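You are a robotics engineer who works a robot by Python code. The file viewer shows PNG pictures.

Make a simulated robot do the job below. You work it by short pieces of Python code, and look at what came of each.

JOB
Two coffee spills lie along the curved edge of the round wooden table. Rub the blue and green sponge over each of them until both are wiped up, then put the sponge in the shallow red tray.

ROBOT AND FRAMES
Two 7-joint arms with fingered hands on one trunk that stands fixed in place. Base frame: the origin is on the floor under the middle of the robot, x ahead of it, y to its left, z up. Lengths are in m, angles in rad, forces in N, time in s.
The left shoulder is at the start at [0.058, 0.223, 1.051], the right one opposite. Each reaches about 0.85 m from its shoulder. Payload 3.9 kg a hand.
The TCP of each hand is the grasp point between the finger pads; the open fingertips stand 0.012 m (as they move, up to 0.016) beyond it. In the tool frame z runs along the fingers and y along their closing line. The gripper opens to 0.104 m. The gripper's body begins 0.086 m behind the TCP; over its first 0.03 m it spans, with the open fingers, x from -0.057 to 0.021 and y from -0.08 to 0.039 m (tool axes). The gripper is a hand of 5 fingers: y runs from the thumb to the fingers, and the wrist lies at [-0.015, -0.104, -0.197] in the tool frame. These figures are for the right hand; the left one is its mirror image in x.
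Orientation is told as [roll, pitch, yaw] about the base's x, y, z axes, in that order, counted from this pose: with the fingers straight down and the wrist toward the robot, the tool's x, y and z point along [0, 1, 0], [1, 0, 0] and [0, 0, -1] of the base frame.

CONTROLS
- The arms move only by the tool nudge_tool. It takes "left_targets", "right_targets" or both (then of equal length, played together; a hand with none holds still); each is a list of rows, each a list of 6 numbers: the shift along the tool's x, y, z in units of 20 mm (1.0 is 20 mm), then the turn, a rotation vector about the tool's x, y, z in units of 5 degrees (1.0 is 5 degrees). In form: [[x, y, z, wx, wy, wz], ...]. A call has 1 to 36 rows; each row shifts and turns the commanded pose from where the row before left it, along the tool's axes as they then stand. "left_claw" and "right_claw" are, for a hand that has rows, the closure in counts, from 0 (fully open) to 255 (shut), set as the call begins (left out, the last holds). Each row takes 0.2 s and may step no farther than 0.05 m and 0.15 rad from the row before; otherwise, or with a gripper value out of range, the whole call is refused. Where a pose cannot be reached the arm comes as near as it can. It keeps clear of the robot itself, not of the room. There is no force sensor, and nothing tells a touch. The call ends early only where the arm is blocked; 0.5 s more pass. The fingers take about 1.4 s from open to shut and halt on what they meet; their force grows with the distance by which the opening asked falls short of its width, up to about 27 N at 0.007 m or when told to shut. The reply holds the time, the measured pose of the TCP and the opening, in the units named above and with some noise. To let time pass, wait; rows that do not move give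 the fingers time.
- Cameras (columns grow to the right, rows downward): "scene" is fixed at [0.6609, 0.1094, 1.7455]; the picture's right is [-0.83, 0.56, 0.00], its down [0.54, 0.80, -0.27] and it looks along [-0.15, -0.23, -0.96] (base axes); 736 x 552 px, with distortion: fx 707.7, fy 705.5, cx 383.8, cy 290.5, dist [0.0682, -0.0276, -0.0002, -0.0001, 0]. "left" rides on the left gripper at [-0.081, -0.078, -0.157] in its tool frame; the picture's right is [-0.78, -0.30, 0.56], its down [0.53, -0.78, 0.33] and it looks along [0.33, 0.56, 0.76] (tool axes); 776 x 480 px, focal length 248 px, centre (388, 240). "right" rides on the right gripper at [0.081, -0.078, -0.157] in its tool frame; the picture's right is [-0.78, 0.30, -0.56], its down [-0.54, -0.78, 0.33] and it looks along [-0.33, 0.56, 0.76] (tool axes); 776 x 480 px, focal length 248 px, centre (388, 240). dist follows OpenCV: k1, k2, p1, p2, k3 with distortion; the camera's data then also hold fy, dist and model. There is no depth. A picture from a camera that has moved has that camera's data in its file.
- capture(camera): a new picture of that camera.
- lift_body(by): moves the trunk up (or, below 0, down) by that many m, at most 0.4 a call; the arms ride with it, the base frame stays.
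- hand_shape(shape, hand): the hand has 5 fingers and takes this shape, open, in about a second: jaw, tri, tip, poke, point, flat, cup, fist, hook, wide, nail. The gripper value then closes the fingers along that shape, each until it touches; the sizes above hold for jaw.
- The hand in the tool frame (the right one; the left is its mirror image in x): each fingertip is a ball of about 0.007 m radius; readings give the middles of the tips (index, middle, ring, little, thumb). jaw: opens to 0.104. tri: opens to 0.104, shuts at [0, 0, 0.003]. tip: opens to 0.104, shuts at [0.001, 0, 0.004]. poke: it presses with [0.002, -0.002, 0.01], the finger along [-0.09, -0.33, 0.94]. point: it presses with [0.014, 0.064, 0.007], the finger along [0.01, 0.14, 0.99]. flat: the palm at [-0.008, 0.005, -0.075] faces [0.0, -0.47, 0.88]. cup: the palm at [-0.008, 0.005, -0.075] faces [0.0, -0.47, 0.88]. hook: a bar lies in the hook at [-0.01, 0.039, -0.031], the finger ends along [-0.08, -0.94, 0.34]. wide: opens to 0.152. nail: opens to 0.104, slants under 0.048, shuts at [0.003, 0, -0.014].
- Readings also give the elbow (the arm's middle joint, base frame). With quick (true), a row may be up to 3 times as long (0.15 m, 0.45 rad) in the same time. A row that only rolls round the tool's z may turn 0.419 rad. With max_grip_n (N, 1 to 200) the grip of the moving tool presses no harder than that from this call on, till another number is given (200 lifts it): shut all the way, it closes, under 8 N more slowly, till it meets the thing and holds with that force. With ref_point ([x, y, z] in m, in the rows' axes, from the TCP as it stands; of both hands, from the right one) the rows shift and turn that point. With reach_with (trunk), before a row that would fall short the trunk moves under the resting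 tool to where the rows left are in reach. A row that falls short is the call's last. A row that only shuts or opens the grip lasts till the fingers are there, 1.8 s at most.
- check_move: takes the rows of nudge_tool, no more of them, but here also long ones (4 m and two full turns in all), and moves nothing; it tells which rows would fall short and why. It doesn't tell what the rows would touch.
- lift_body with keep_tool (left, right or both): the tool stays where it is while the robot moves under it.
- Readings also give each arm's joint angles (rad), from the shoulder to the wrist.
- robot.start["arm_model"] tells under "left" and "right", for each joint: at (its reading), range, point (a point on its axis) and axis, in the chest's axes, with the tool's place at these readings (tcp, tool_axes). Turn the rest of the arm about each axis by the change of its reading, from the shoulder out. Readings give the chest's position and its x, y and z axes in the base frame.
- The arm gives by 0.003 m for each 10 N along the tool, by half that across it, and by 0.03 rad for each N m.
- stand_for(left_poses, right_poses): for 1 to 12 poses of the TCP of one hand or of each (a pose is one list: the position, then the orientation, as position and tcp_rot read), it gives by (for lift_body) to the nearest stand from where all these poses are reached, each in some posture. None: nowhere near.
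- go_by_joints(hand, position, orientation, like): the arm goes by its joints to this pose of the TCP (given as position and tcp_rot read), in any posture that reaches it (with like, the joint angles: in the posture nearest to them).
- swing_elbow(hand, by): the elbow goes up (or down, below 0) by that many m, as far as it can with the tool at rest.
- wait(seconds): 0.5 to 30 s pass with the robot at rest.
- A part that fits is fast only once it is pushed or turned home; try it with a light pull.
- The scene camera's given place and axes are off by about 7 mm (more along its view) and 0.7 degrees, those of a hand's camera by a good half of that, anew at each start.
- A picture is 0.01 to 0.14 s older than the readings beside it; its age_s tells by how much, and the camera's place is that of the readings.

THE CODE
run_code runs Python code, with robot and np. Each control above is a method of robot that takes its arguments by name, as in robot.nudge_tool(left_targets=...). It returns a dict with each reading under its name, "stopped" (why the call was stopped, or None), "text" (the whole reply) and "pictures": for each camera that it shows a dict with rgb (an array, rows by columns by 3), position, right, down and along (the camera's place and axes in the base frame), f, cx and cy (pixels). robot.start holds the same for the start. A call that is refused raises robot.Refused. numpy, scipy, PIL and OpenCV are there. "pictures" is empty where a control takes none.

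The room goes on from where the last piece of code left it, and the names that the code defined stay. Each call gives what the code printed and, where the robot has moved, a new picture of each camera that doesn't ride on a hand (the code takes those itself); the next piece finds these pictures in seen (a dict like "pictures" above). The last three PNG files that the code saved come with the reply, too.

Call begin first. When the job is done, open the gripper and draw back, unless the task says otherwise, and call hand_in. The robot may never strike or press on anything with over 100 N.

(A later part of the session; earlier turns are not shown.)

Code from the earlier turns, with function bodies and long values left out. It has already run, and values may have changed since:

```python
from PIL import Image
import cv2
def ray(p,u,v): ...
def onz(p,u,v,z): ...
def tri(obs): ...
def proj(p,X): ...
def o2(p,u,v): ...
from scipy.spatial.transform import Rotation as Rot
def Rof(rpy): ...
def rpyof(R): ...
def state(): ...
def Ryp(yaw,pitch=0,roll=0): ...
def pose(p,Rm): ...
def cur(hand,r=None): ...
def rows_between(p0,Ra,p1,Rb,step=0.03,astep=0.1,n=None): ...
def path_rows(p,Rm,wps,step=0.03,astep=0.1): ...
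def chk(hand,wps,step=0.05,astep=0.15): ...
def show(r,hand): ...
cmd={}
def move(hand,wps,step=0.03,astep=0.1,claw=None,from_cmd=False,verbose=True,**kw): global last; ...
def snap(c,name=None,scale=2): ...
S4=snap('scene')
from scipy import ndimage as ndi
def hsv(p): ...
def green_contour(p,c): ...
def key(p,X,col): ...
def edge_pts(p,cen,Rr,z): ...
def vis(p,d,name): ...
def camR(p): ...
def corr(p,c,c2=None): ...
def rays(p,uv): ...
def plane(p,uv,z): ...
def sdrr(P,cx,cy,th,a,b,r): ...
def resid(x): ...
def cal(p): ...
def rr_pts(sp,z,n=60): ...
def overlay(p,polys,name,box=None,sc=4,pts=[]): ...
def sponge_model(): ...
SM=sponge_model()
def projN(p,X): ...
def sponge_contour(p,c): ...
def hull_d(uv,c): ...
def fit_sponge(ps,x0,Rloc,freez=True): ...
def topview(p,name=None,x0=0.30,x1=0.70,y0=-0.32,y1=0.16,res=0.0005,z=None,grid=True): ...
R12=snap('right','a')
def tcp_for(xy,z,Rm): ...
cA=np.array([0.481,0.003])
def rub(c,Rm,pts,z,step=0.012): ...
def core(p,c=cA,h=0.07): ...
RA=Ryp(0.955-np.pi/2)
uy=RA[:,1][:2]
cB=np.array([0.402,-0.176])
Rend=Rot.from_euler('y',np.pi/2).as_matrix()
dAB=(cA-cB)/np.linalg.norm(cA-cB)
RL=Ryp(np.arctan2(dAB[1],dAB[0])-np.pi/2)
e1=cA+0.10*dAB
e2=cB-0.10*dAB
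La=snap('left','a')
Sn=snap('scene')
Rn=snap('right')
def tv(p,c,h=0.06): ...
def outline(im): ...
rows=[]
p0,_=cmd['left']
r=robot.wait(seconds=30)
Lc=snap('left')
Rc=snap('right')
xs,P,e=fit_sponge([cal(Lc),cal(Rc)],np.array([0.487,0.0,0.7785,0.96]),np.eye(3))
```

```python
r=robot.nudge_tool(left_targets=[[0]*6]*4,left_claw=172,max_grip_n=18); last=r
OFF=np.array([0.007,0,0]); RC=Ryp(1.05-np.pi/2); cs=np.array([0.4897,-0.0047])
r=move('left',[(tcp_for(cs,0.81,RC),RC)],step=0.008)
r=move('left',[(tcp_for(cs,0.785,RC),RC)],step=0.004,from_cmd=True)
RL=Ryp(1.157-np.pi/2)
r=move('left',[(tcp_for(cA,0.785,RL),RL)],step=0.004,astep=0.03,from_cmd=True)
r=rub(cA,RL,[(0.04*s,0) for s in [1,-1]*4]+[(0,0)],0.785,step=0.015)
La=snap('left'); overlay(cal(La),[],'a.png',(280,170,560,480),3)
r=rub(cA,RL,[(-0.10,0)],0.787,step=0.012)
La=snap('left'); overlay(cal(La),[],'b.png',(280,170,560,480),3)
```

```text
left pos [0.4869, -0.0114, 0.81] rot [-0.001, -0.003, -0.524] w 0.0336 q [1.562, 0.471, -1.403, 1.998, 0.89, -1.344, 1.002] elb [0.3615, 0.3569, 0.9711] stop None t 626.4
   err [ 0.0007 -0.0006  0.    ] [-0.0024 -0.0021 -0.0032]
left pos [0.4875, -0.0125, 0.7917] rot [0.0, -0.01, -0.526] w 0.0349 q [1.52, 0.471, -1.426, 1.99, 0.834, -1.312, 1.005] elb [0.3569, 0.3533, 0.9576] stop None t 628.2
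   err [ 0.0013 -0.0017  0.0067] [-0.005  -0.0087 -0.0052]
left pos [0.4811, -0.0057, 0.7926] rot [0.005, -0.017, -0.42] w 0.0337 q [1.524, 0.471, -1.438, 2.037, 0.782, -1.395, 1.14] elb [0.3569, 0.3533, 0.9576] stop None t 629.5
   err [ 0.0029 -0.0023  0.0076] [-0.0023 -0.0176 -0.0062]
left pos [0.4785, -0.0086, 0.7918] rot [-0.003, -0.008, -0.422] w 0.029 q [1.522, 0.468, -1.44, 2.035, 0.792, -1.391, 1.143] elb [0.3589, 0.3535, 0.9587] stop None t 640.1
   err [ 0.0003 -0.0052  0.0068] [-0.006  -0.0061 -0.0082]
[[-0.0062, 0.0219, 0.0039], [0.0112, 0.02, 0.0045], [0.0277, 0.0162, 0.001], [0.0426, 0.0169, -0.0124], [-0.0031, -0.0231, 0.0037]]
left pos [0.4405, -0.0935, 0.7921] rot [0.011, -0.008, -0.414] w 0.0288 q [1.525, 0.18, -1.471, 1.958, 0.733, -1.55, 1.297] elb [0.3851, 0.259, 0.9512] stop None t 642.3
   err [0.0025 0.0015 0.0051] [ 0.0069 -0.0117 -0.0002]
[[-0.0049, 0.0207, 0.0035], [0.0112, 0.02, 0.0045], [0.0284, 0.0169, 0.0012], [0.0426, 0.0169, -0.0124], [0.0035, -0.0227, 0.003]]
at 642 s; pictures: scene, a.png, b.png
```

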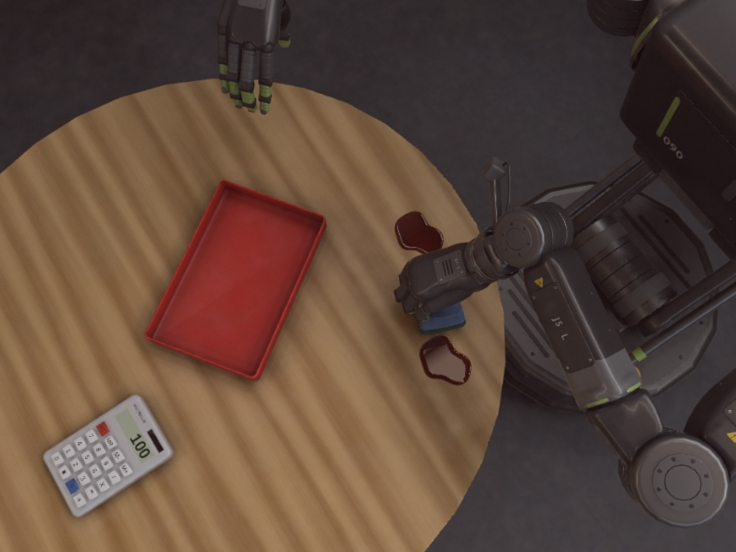

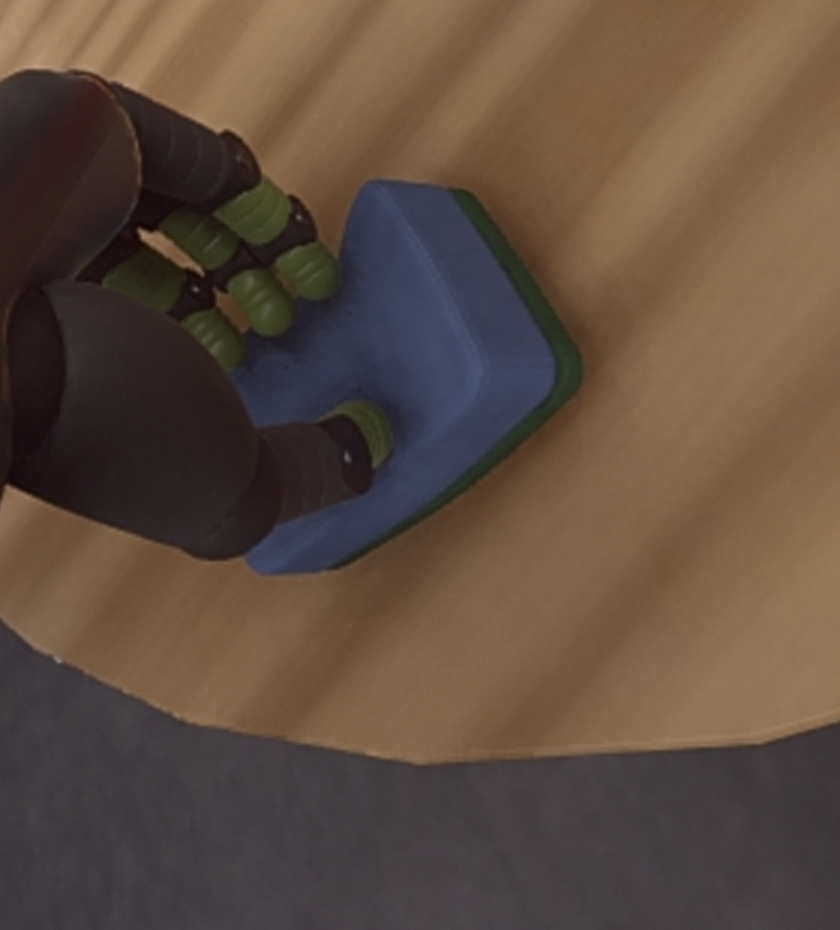

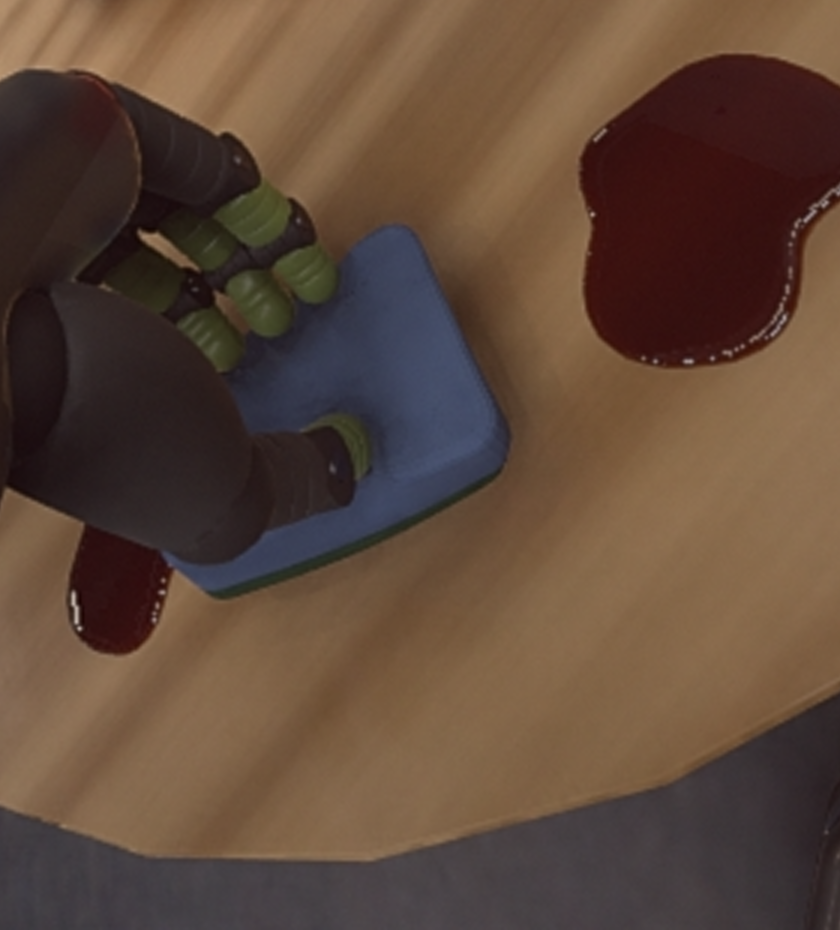

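```python
p0,_=cmd['left']; lx=RL[:,0][:2]
q=np.array([p0[0],p0[1]])+0.008*lx
r=move('left',[([q[0],q[1],0.797],RL)],step=0.003,from_cmd=True)
r=move('left',[([q[0],q[1],0.83],RL)],step=0.005,from_cmd=True)
r=robot.nudge_tool(left_targets=[[0]*6]*4,left_claw=10); last=r
Lc=snap('left'); Rc=snap('right'); print(r['left_width'])
xs,P,e=fit_sponge([cal(Lc),cal(Rc)],np.array([0.445,-0.08,0.7785,1.2]),np.eye(3)); print(xs,e)
overlay(cal(Lc),[P[:20],P[20:]],'b.png',(280,170,560,480),3)
th=xs[3]; ex=np.array([np.cos(th),np.sin(th),0])
RG=Ryp(th-np.pi/2,0,0.15); G=np.array([xs[0],xs[1],0.7795])-0.02*ex
RS=Ryp(-0.1,0,-1.40)
print(chk('left',[(G+[0,0,0.04],RG),(G,RG),(G+[0,0,0.08],RG),([0.59,-0.04,0.88],RS),([0.59,-0.04,0.83],RS)])['text'])
```

```text
left pos [0.4417, -0.0874, 0.7989] rot [0.003, -0.003, -0.418] w 0.0284 q [1.534, 0.201, -1.454, 1.974, 0.754, -1.55, 1.283] elb [0.3846, 0.2679, 0.9542] stop None t 643.5
   err [0.0005 0.0002 0.0019] [ 0.0015 -0.004  -0.0042]
left pos [0.4415, -0.0891, 0.8294] rot [0.001, -0.002, -0.418] w 0.0341 q [1.58, 0.188, -1.395, 1.977, 0.822, -1.597, 1.267] elb [0.387, 0.2662, 0.9694] stop None t 645.3
   err [ 0.0003 -0.0015 -0.0006] [ 0.0001 -0.0022 -0.0042]
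0.0948
[ 0.4422 -0.0777  0.7784  1.1373] 1.463721848867209
every row is in reach
left fingertips at the last pose, as now bent (base frame): [[0.646, -0.048, 0.837], [0.646, -0.046, 0.82], [0.647, -0.04, 0.803], [0.646, -0.02, 0.792], [0.532, -0.034, 0.831]]
at 651 s; pictures: scene, b.png
```

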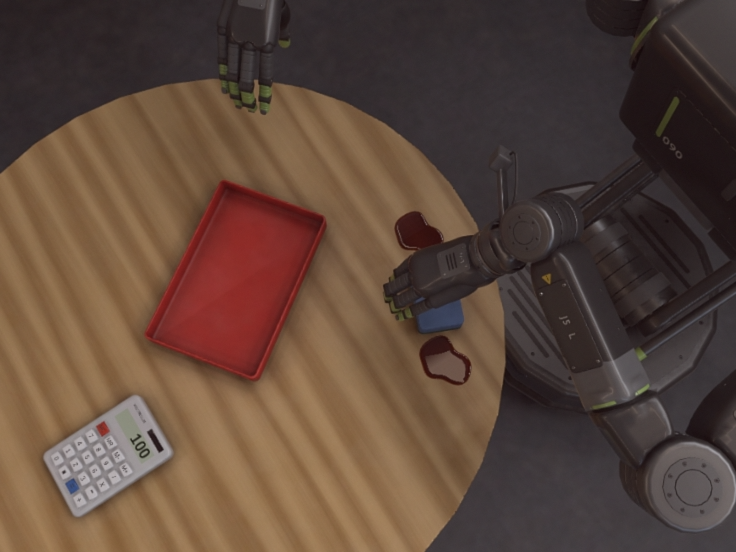

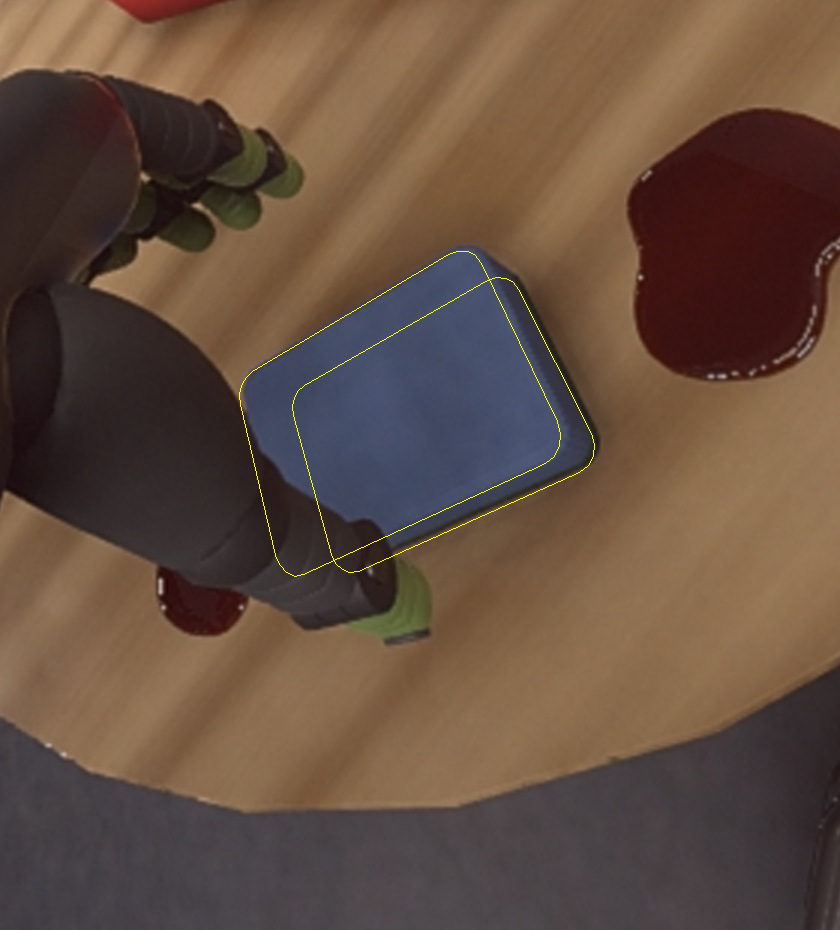

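```python
r=robot.swing_elbow(hand='left',by=0.04); last=r; show(r,'left')
r=move('left',[(G+[0,0,0.045],RG),(G+[0,0,0.02],RG)],step=0.01)
r=move('left',[(G,RG)],step=0.005)
for cl in [85,128]:
    r=robot.nudge_tool(left_targets=[[0]*6]*3,left_claw=cl,max_grip_n=7); last=r
r=robot.wait(seconds=2); last=r; print(r['left_width'],r['left_position'],r['left_fingertips'])
pG,RGm=cur('left')
spc_tool=RGm.T@(np.array([xs[0],xs[1],0.7785])-pG); print('sponge centre in tool',spc_tool)
r=move('left',[(G+[0,0,0.03],RG)],step=0.006,from_cmd=True)
La=snap('left'); overlay(cal(La),[],'a.png',(280,170,560,480),3)
Q=np.array([0.575,-0.075,0.0])
if 0.035<last['left_width']<0.06:
    r=move('left',[(G+[0.05,0.01,0.08],RG),(Q+[0,0,0.88],RS)],step=0.02,from_cmd=True)
    r=move('left',[(Q+[0,0,0.842],RS)],step=0.01)
Ra=snap('right'); overlay(cal(Ra),[],'c.png',(200,0,440,160),4)
```

```text
left pos [0.4417, -0.0892, 0.829] rot [0.003, 0.0, -0.419] w 0.0948 q [1.695, 0.202, -1.497, 1.977, 0.892, -1.508, 1.346] elb [0.3924, 0.2694, 1.0051] stop None t 651.9
left pos [0.4349, -0.0928, 0.8015] rot [0.146, 0.002, -0.433] w 0.0948 q [1.691, 0.101, -1.592, 1.943, 0.826, -1.587, 1.354] elb [0.394, 0.2352, 1.0029] stop None t 653.3
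   err [0.0011 0.0031 0.002 ] [-0.0028  0.0035  0.0005]
left pos [0.4333, -0.0984, 0.7787] rot [0.151, -0.002, -0.431] w 0.0948 q [1.653, 0.087, -1.63, 1.925, 0.771, -1.571, 1.368] elb [0.3938, 0.2314, 0.9877] stop None t 655.1
   err [-0.0005 -0.0025 -0.0008] [ 0.0001 -0.0022  0.0025]
0.051 [0.4334, -0.0982, 0.7783] [[-0.0063, 0.0309, 0.0035], [0.0117, 0.0309, 0.0036], [0.0281, 0.0264, 0.0012], [0.0437, 0.0277, -0.0127], [-0.0002, -0.0371, 0.0022]]
sponge centre in tool [ 0.0221 -0.0005  0.0032]
left pos [0.4328, -0.0974, 0.8094] rot [0.151, -0.004, -0.431] w 0.0513 q [1.707, 0.089, -1.583, 1.937, 0.84, -1.6, 1.354] elb [0.3932, 0.2308, 1.0058] stop None t 661.2
   err [-0.001  -0.0015 -0.0001] [-0.0008 -0.0041  0.0025]
left pos [0.5741, -0.0763, 0.8799] rot [-1.402, -0.005, -0.095] w 0.051 q [1.107, 0.511, -1.061, 1.686, 1.145, -0.314, 1.333] elb [0.3039, 0.3668, 0.8539] stop None t 665.6
   err [-0.0009 -0.0013 -0.0001] [-0.0025 -0.0048  0.005 ]
left pos [0.5747, -0.075, 0.8415] rot [-1.396, 0.0, -0.105] w 0.051 q [1.112, 0.524, -1.162, 1.62, 1.309, -0.206, 1.169] elb [0.3021, 0.3719, 0.8527] stop None t 666.7
   err [-0.0003  0.     -0.0005] [ 0.004  -0.0004 -0.005 ]
at 667 s; pictures: scene, a.png, c.png
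```

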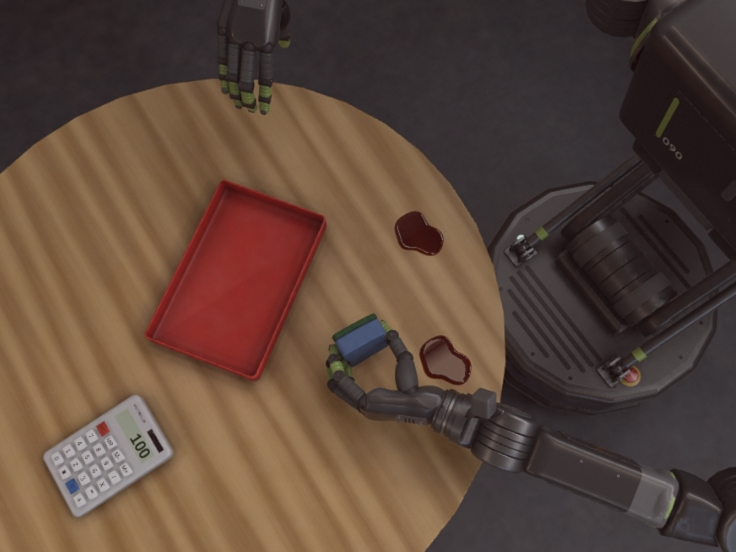

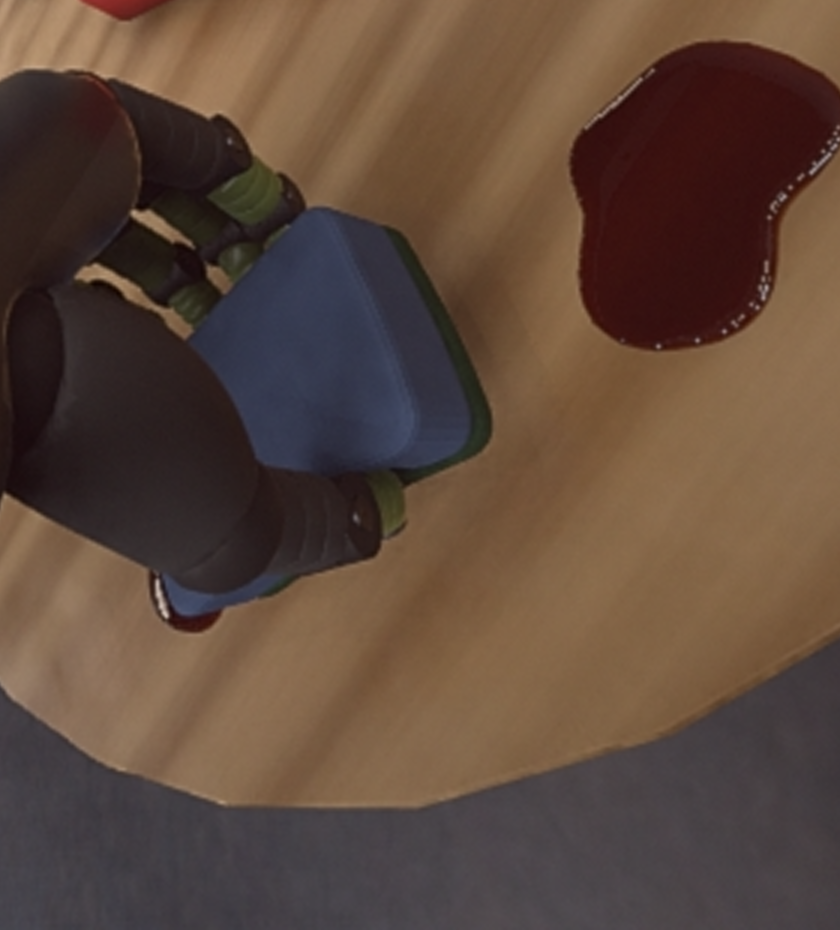

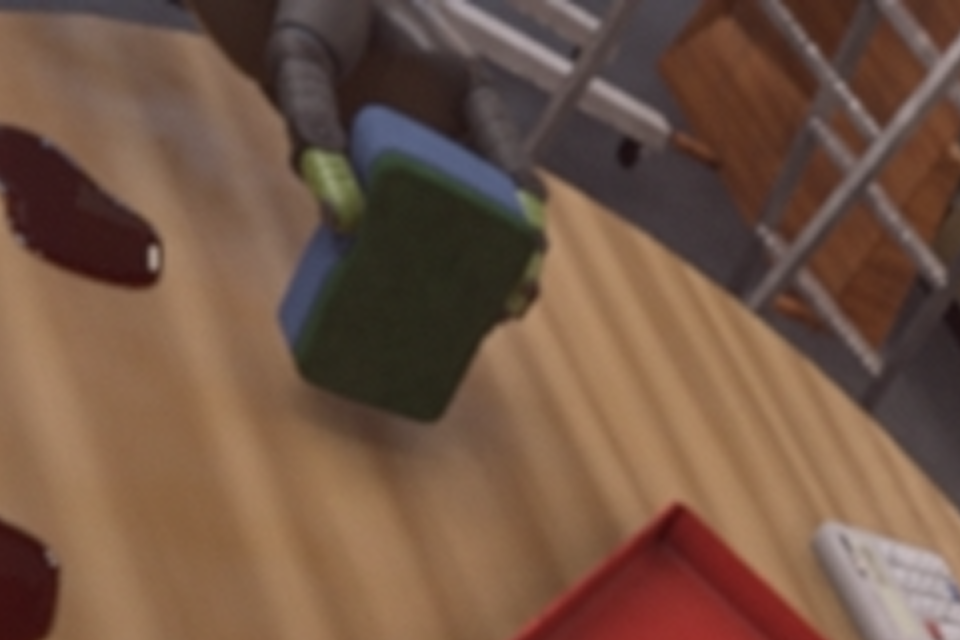

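```python
r=move('left',[(Q+[0,0,0.8305],RS)],step=0.004)
for cl in [112,98,80,40,0]:
    r=robot.nudge_tool(left_targets=[[0]*6]*2,left_claw=cl); last=r
p0,Rm=cur('left')
r=move('left',[(p0-0.05*Rm[:,2]+[0,0,0.005],RS)],step=0.01)
p1,_=cur('left')
r=move('left',[(p1+[0,0,0.10],RS)],step=0.02)
RT=Ryp(-1.70)
r=move('left',[([0.578,-0.045,0.92],RT)],step=0.02)
Lc=snap('left'); Rc=snap('right')
xs,P,e=fit_sponge([cal(Lc),cal(Rc)],np.array([0.575,-0.078,0.811,1.45]),Rend); print(xs,e)
overlay(cal(Lc),[P[:20],P[20:]],'b.png',(280,130,560,440),3)
overlay(cal(Rc),[P[:20],P[20:]],'c.png',(200,0,440,160),4)
```

```text
left pos [0.5751, -0.0744, 0.8318] rot [-1.395, 0.002, -0.103] w 0.051 q [1.115, 0.525, -1.196, 1.6, 1.372, -0.171, 1.108] elb [0.3033, 0.3718, 0.857] stop None t 667.7
   err [0.0001 0.0006 0.0013] [ 0.0052  0.0015 -0.003 ]
left pos [0.5814, -0.0259, 0.8433] rot [-1.404, -0.001, -0.094] w 0.0985 q [1.075, 0.627, -1.1, 1.641, 1.703, -0.232, 0.787] elb [0.2838, 0.3998, 0.8573] stop None t 678.9
   err [ 0.0011  0.0004 -0.0009] [-0.0041 -0.0006  0.006 ]
left pos [0.5782, -0.0257, 0.9446] rot [-1.395, -0.001, -0.106] w 0.0985 q [1.309, 0.686, -1.141, 1.756, 1.419, -0.319, 1.29] elb [0.3082, 0.4157, 0.9189] stop None t 680.4
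   err [-0.0032  0.0002  0.0013] [ 0.0049 -0.0015 -0.006 ]
left pos [0.58, -0.0464, 0.9199] rot [-0.003, -0.004, -1.694] w 0.0985 q [1.731, 0.147, -1.129, 1.012, 1.787, -1.478, -0.824] elb [0.3957, 0.252, 1.02] stop None t 685.2
   err [ 0.002  -0.0014 -0.0001] [-0.0036  0.0035  0.006 ]
[ 0.5762 -0.0839  0.8057  1.4519] 0.4759740718331855
at 685 s; pictures: scene, b.png, c.png
```

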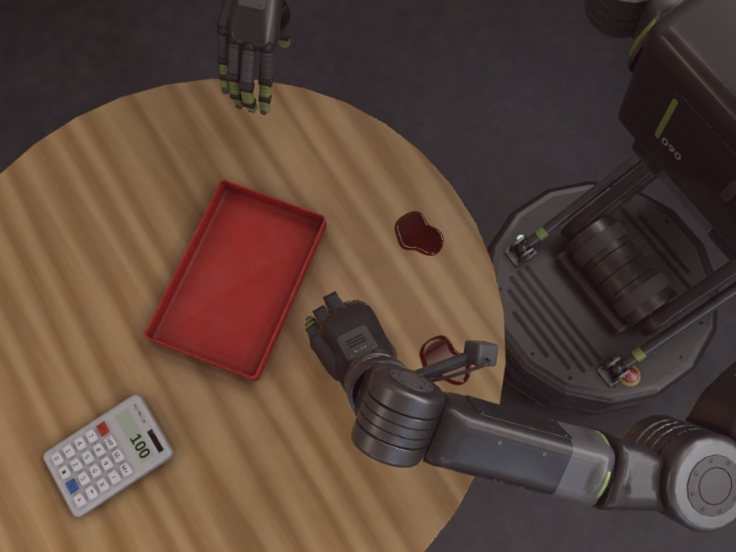

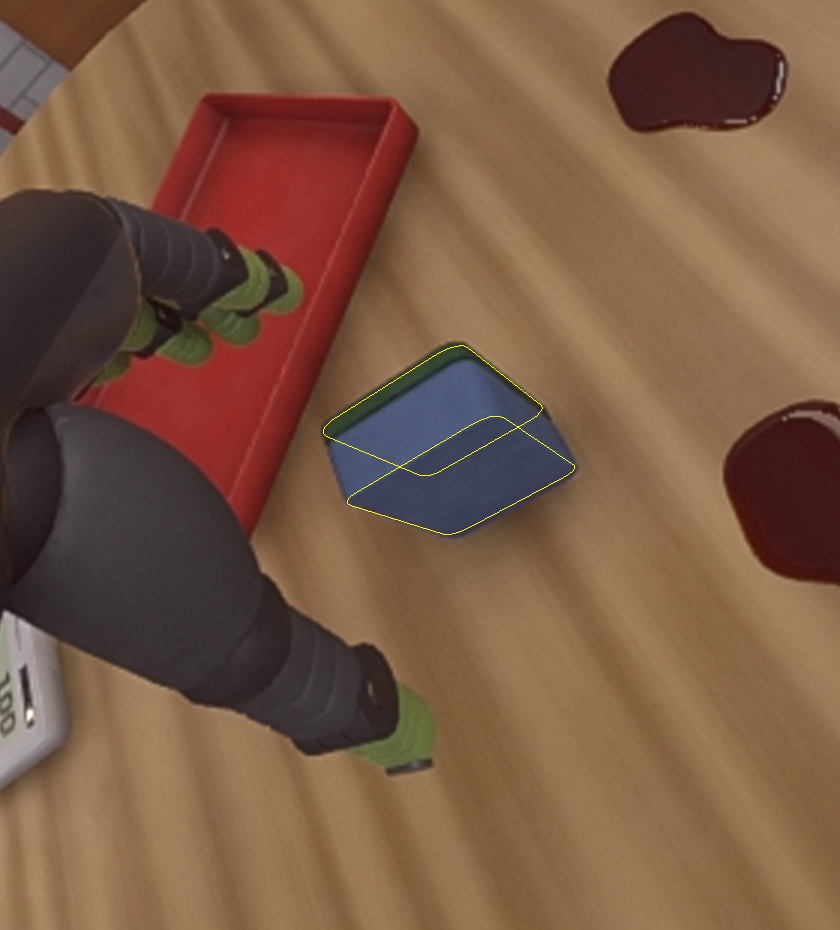

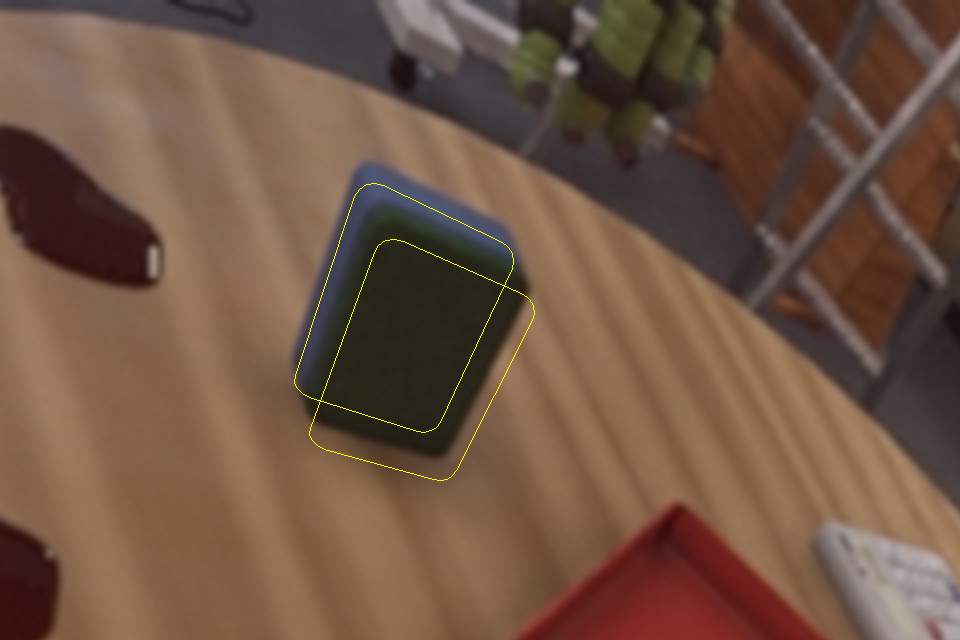

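```python
an=1.45; nn=np.array([np.cos(an),np.sin(an),0]); RT=Ryp(an-np.pi)
c=np.array([0.575,-0.082,0])+0.022*nn-0.010*RT[:,0]
r=move('left',[(c+[0,0,0.90],RT),(c+[0,0,0.84],RT)],step=0.01)
r=move('left',[(c+0.052*nn+[0,0,0.84],RT)],step=0.004,from_cmd=True)
r=robot.wait(seconds=1); last=r
Lc=snap('left'); Rc=snap('right')
overlay(cal(Lc),[],'a.png',(280,170,600,480),3)
wp=[(c+0.052*nn+[0,0,0.90],RT),([0.50,0.27,0.92],Ryp(-0.9,-0.1))]
print(chk('left',wp)['text'])
r=move('left',wp,step=0.025)
Ld=snap('left','b'); Sd=snap('scene'); Rd=snap('right')
xs,P,e=fit_sponge([cal(Ld),cal(Sd),cal(Rd)],np.array([0.583,-0.02,0.7785,1.45]),np.eye(3)); print(xs,e)
```

```text
left pos [0.5662, -0.0583, 0.8393] rot [-0.005, -0.006, -1.694] w 0.0985 q [1.587, 0.169, -1.187, 1.114, 1.723, -1.347, -0.822] elb [0.3909, 0.2592, 0.9776] stop None t 687.4
   err [-0.0015  0.0007 -0.0007] [-0.0053  0.0057 -0.0024]
left pos [0.5735, -0.0077, 0.8402] rot [-0.003, -0.006, -1.694] w 0.0985 q [1.58, 0.288, -1.18, 1.166, 1.766, -1.379, -0.878] elb [0.3819, 0.2975, 0.9724] stop None t 690.3
   err [-0.0005 -0.0004  0.0002] [-0.0056  0.0037 -0.0024]
every row is in reach
left fingertips at the last pose, as now bent (base frame): [[0.532, 0.221, 0.923], [0.545, 0.232, 0.922], [0.559, 0.242, 0.925], [0.567, 0.255, 0.945], [0.463, 0.318, 0.913]]
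left pos [0.5004, 0.2712, 0.9198] rot [0.007, -0.101, -0.9] w 0.0985 q [1.508, 1.237, -0.991, 1.88, 1.785, -1.189, -0.286] elb [0.1891, 0.5303, 1.0067] stop None t 694.8
   err [ 0.0004  0.0012 -0.0002] [ 0.0035 -0.0061  0.0007]
[ 0.5821 -0.0125  0.7791  1.4391] 1.3934962375325313
at 695 s; pictures: scene, a.png, b.png
```

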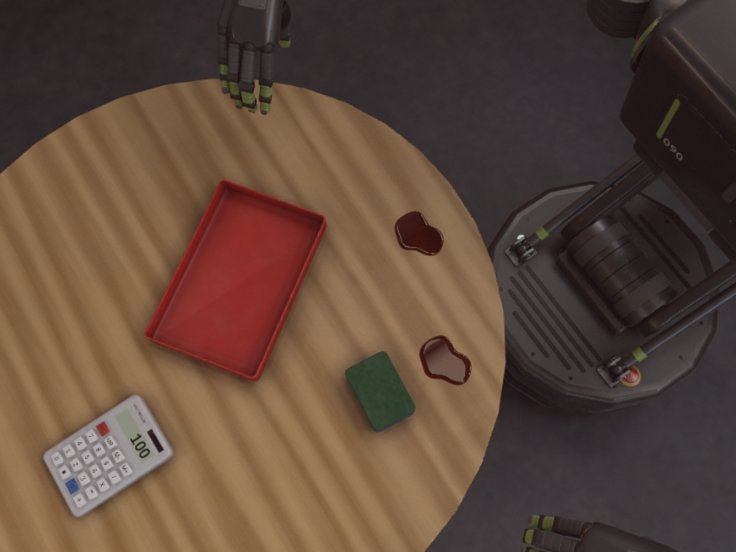

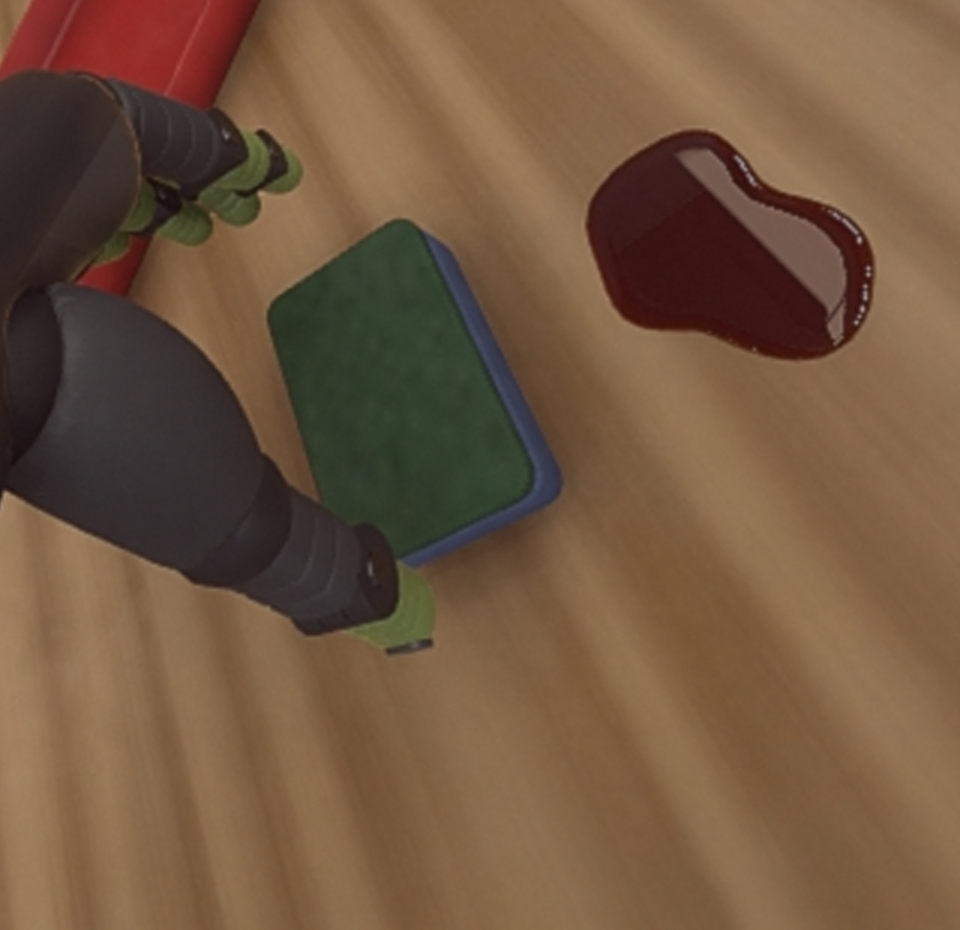

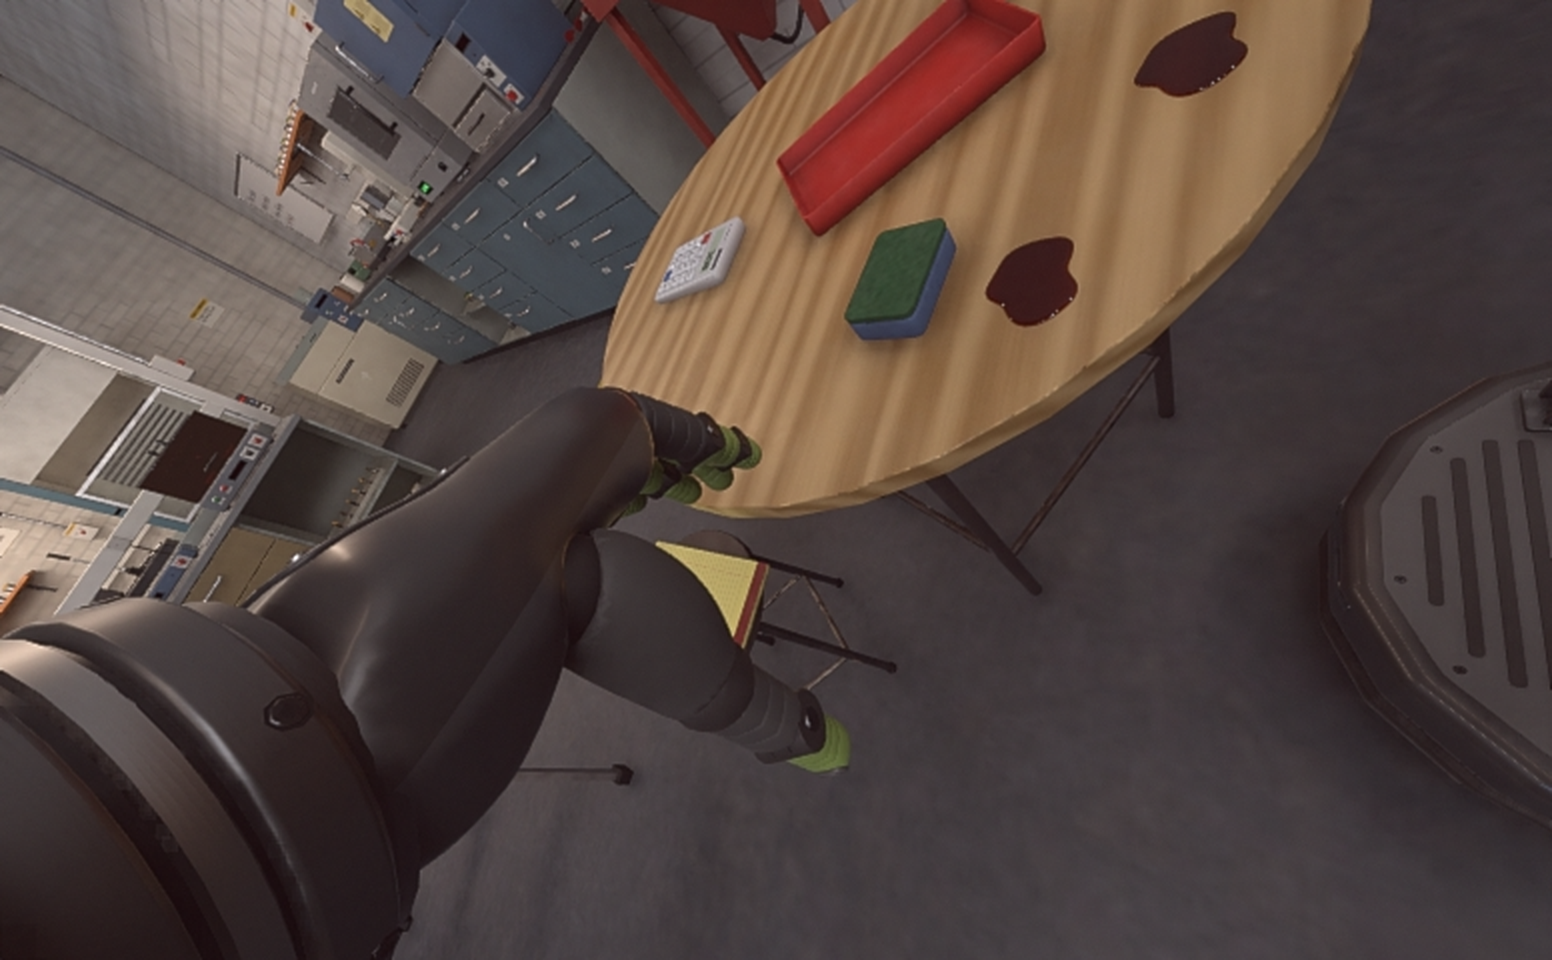

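```python
OFF=np.array([-0.006,0,0]); RC=Ryp(1.44-np.pi/2); cs=np.array([0.582,-0.0135])
wp=[(tcp_for([0.52,-0.2],0.91,RC),Ryp(0.2)),(tcp_for(cs,0.86,RC),RC)]
print(chk('right',wp+[(tcp_for(cs,0.78,RC),RC)],step=0.03)['text'])
r=move('right',wp,step=0.025)
Rc=snap('right'); Lc=snap('left')
xs,P,e=fit_sponge([cal(Rc),cal(Lc)],np.array([cs[0],cs[1],0.7785,1.44]),np.eye(3)); print(xs,e)
P0=(SM@Rot.from_euler('z',1.44).as_matrix().T)+[cs[0],cs[1],0.7785]
overlay(cal(Rc),[P0[:20],P0[20:]],'a.png',(200,170,500,480),3)
```

```text
every row is in reach
right fingertips at the last pose, as now bent (base frame): [[0.641, -0.01, 0.776], [0.639, -0.027, 0.775], [0.637, -0.044, 0.779], [0.633, -0.058, 0.798], [0.524, -0.001, 0.776]]
right pos [0.581, -0.0075, 0.8579] rot [0.0, -0.004, -0.129] w 0.104 q [1.763, 0.295, -1.477, 1.635, 0.925, -1.583, 1.435] elb [0.3882, -0.298, 1.0266] stop None t 699.8
   err [-0.0018  0.0001 -0.0021] [-0.0005 -0.004   0.0018]
[ 0.5837 -0.0158  0.775   1.4696] 0.6575122469698158
at 700 s; pictures: scene, a.png
```

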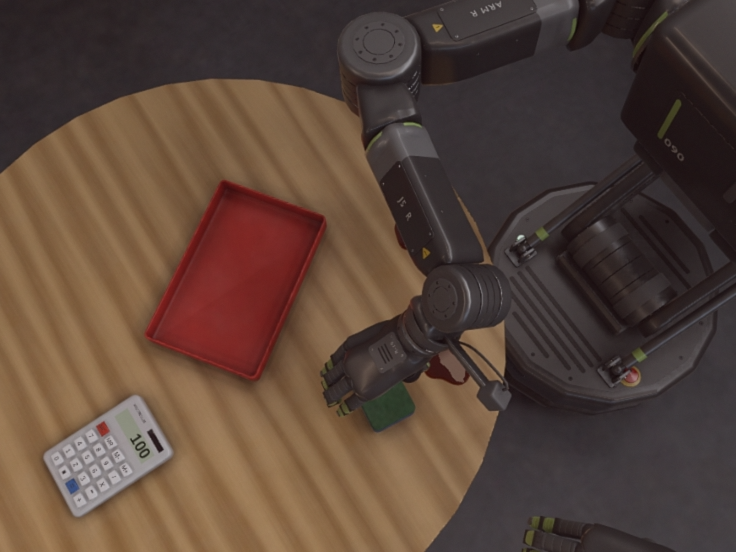

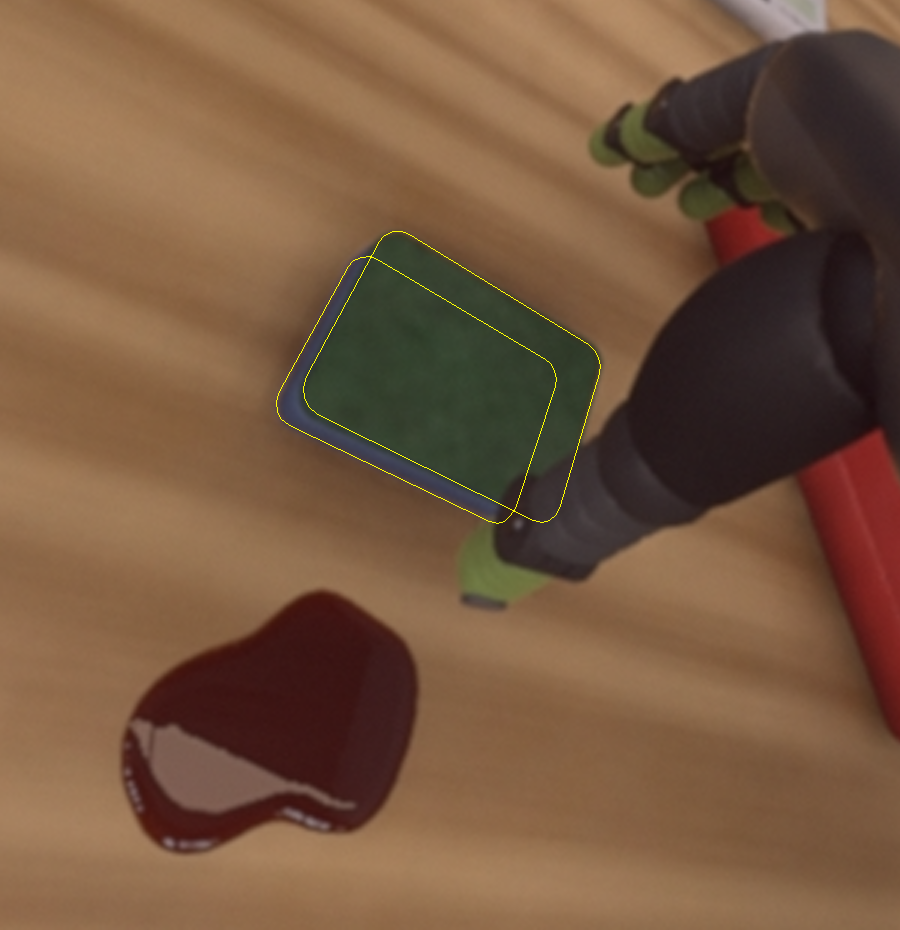

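```python
RC=Ryp(1.455-np.pi/2); cs=np.array([0.5825,-0.0138])
r=move('right',[(tcp_for(cs,0.80,RC),RC)],step=0.012)
r=move('right',[(tcp_for(cs,0.781,RC),RC)],step=0.005)
for cl in [85,120,150]:
    r=robot.nudge_tool(right_targets=[[0]*6]*3,right_claw=cl,max_grip_n=15); last=r
r=robot.wait(seconds=2); last=r; print(r['right_width'],r['right_position'],r['right_fingertips'])
ZGR=r['right_position'][2]
r=move('right',[(tcp_for(cs,0.805,RC),RC)],step=0.006,from_cmd=True)
Ra=snap('right'); overlay(cal(Ra),[],'a.png',(200,170,500,480),3)
La=snap('left'); overlay(cal(La),[],'b.png',(380,50,600,220),5)
```

```text
right pos [0.5841, -0.009, 0.7998] rot [-0.003, 0.001, -0.121] w 0.104 q [1.66, 0.298, -1.527, 1.627, 0.824, -1.51, 1.459] elb [0.3854, -0.2996, 0.9982] stop None t 701.1
   err [ 0.0009 -0.0012 -0.0002] [-0.0029  0.0013 -0.0052]
right pos [0.5817, -0.0054, 0.7817] rot [-0.004, 0.001, -0.111] w 0.104 q [1.644, 0.297, -1.56, 1.623, 0.805, -1.477, 1.477] elb [0.3797, -0.2995, 0.9879] stop None t 702.4
   err [-0.0015  0.0024  0.0007] [-0.0039  0.0014  0.0048]
0.04 [0.5822, -0.0055, 0.7819] [[0.0062, 0.0276, 0.0041], [-0.0108, 0.0247, 0.0038], [-0.0279, 0.0208, 0.0008], [-0.0416, 0.0205, -0.0114], [0.0002, -0.0335, 0.0025]]
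right pos [0.582, -0.0075, 0.8043] rot [-0.004, 0.001, -0.111] w 0.04 q [1.676, 0.298, -1.527, 1.632, 0.84, -1.513, 1.456] elb [0.3868, -0.2995, 0.9979] stop None t 709.9
   err [-0.0012  0.0003 -0.0007] [-0.0039  0.0014  0.0048]
at 710 s; pictures: scene, a.png, b.png
```

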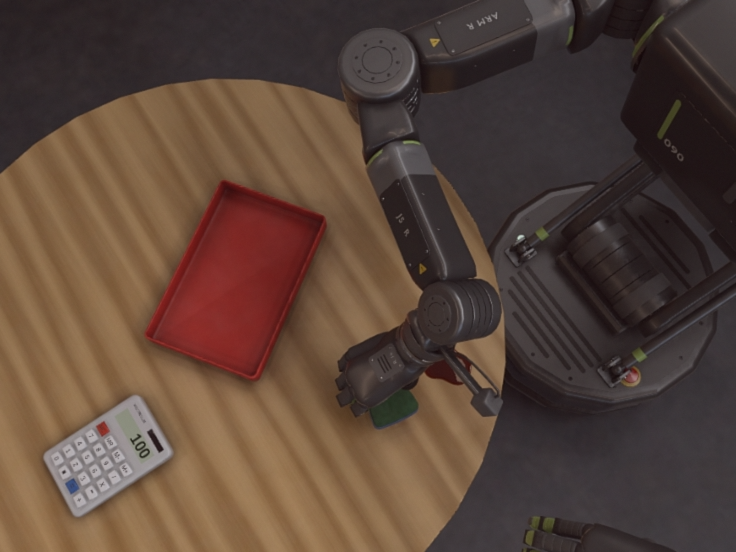

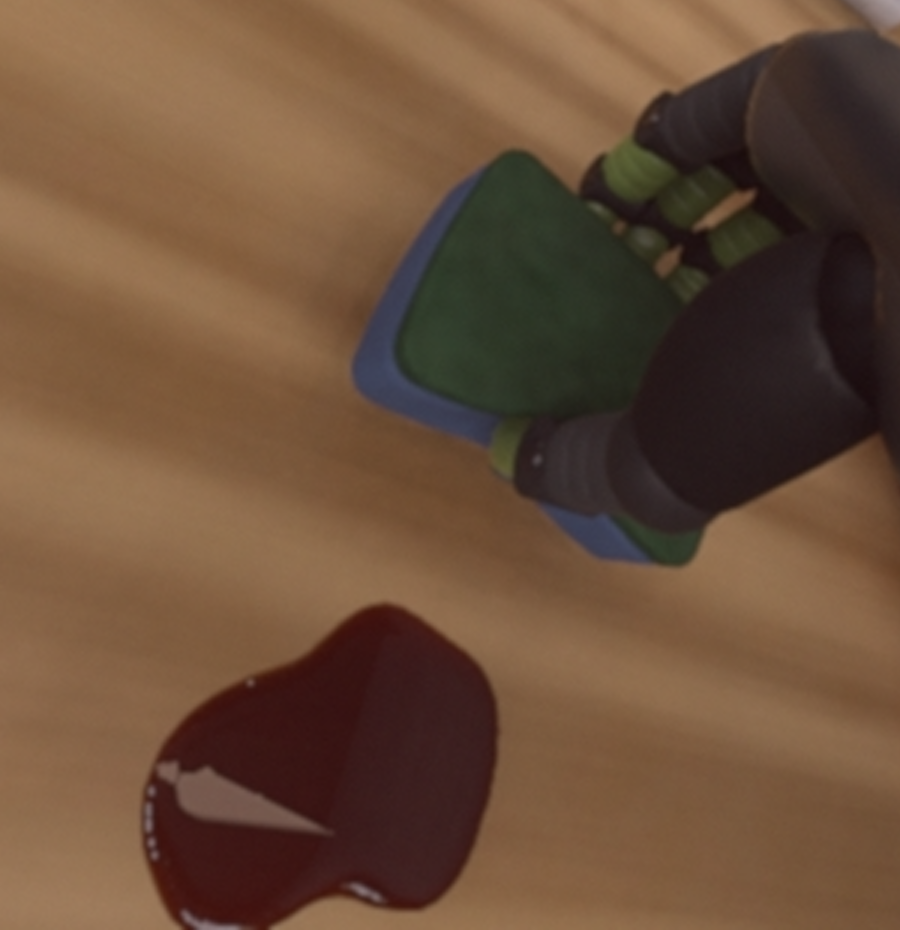

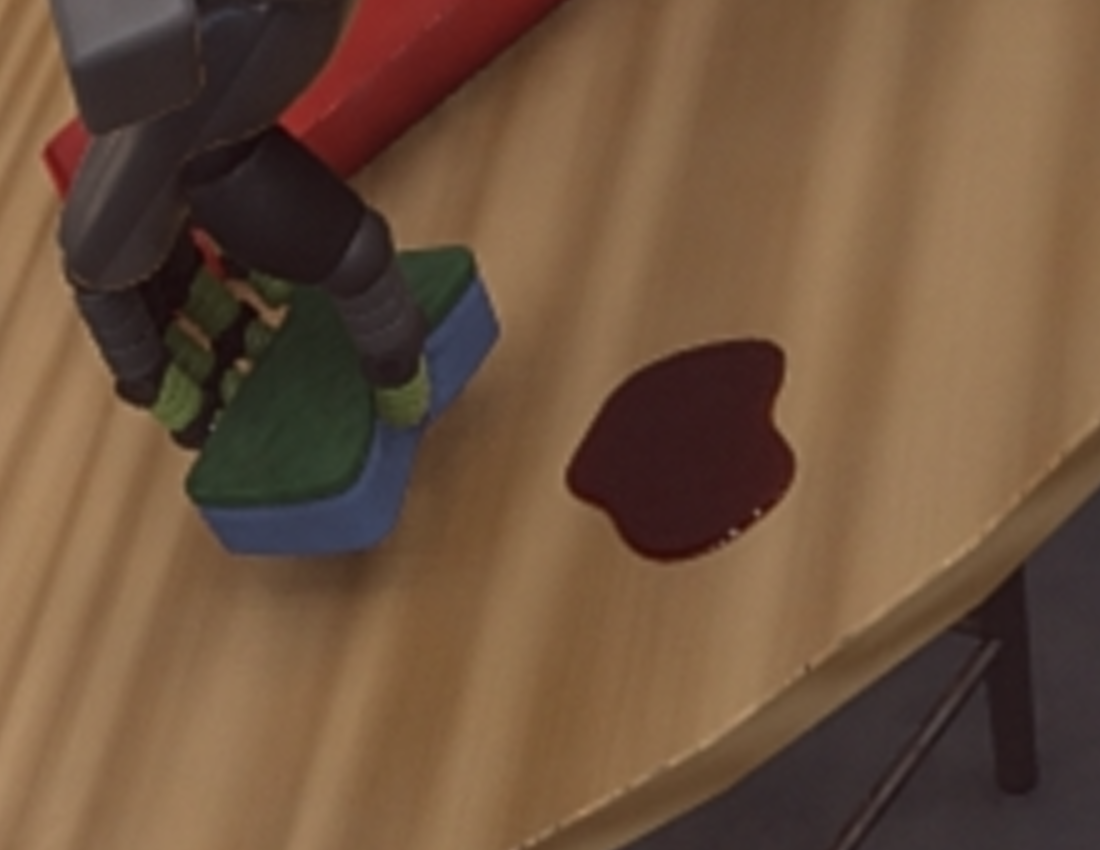

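```python
OFF=np.array([-0.006,-0.004,0]); RR=Ryp(0.0); ZR=0.7755
def rubR(c,pts,z,step=0.018):
    return move('right',[(tcp_for(c+np.array([b,a]),z,RR),RR) for a,b in pts],step=step,from_cmd=True)
def pattern(bmin,bmax):
    pts=[]
    for a in [0.02,0,-0.02]: pts+=[(a,bmax),(a,bmin),(a,bmax),(a,bmin),(a,bmax)]
    return pts+[(0,0)]+[(0.035*s,0) for s in [1,-1]*3]+[(0,0),(0,bmax)]
print(chk('right',[(tcp_for(cA+[-0.04,0.02],ZR,RR),RR),(tcp_for(cB+[-0.045,0.02],ZR,RR),RR),(tcp_for(cB+[-0.045,-0.02],ZR,RR),RR)])['text'])
r=move('right',[(tcp_for(cA+[0.05,0],0.80,RR),RR)],step=0.015,from_cmd=True)
r=move('right',[(tcp_for(cA+[0.05,0],0.787,RR),RR)],step=0.006)
r=move('right',[(tcp_for(cA+[0.05,0],ZR,RR),RR)],step=0.004,from_cmd=True)
r=rubR(cA,pattern(-0.04,0.05),ZR)
r=move('right',[(tcp_for(cA+[0.05,0],0.80,RR),RR),(tcp_for(cB+[0.03,0],0.80,RR),RR)],step=0.018,from_cmd=True)
La=snap('left'); overlay(cal(La),[],'a.png',(420,0,680,200),4); print(core(La,cA)[1:])
Ra=snap('right'); overlay(cal(Ra),[],'b.png',(200,170,500,480),3)
```

```text
right hand would fall short: row 7, 8 (row 7: joint 4 at its end (1 is at the shoulder); short by 0.041 m and 0.0 rad; the last pose is in reach with the trunk moved by 0.05 m; with reach_with the robot looks for a place from which the rows are in reach)
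right fingertips at the last pose, as now bent (base frame): [[0.389, -0.183, 0.771], [0.387, -0.2, 0.771], [0.383, -0.217, 0.774], [0.383, -0.231, 0.787], [0.329, -0.188, 0.772]]
right pos [0.5345, 0.012, 0.8008] rot [0.002, 0.002, 0.002] w 0.04 q [1.669, 0.318, -1.545, 1.803, 0.833, -1.525, 1.492] elb [0.3825, -0.3032, 0.9941] stop None t 711.1
   err [-0.0005  0.003   0.0008] [0.002 0.002 0.002]
right pos [0.5355, 0.0067, 0.7848] rot [-0.004, -0.001, 0.001] w 0.04 q [1.644, 0.325, -1.562, 1.805, 0.801, -1.511, 1.497] elb [0.3831, -0.3102, 0.9869] stop None t 712.0
   err [ 0.0005 -0.0023 -0.0022] [-0.004 -0.001  0.001]
right pos [0.5355, 0.0078, 0.7782] rot [-0.002, -0.002, 0.001] w 0.0407 q [1.628, 0.325, -1.571, 1.799, 0.78, -1.501, 1.501] elb [0.3821, -0.3082, 0.9843] stop None t 712.9
   err [ 0.0005 -0.0012  0.0027] [-0.002 -0.002  0.001]
right pos [0.5353, 0.0077, 0.7776] rot [-0.003, 0.001, 0.005] w 0.0412 q [1.628, 0.321, -1.574, 1.794, 0.785, -1.499, 1.503] elb [0.3799, -0.3065, 0.9845] stop None t 733.6
   err [ 0.0003 -0.0013  0.0021] [-0.003  0.001  0.005]
right pos [0.4364, -0.1715, 0.7998] rot [0.0, -0.004, 0.003] w 0.0409 q [1.635, 0.977, -1.55, 2.395, 0.81, -1.471, 1.45] elb [0.267, -0.4835, 1.0023] stop None t 736.7
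   err [ 0.0004 -0.0015 -0.0002] [ 0.    -0.004  0.003]
(np.float64(34.7104), array([57., 27., 27.]))
at 737 s; pictures: scene, a.png, b.png
```

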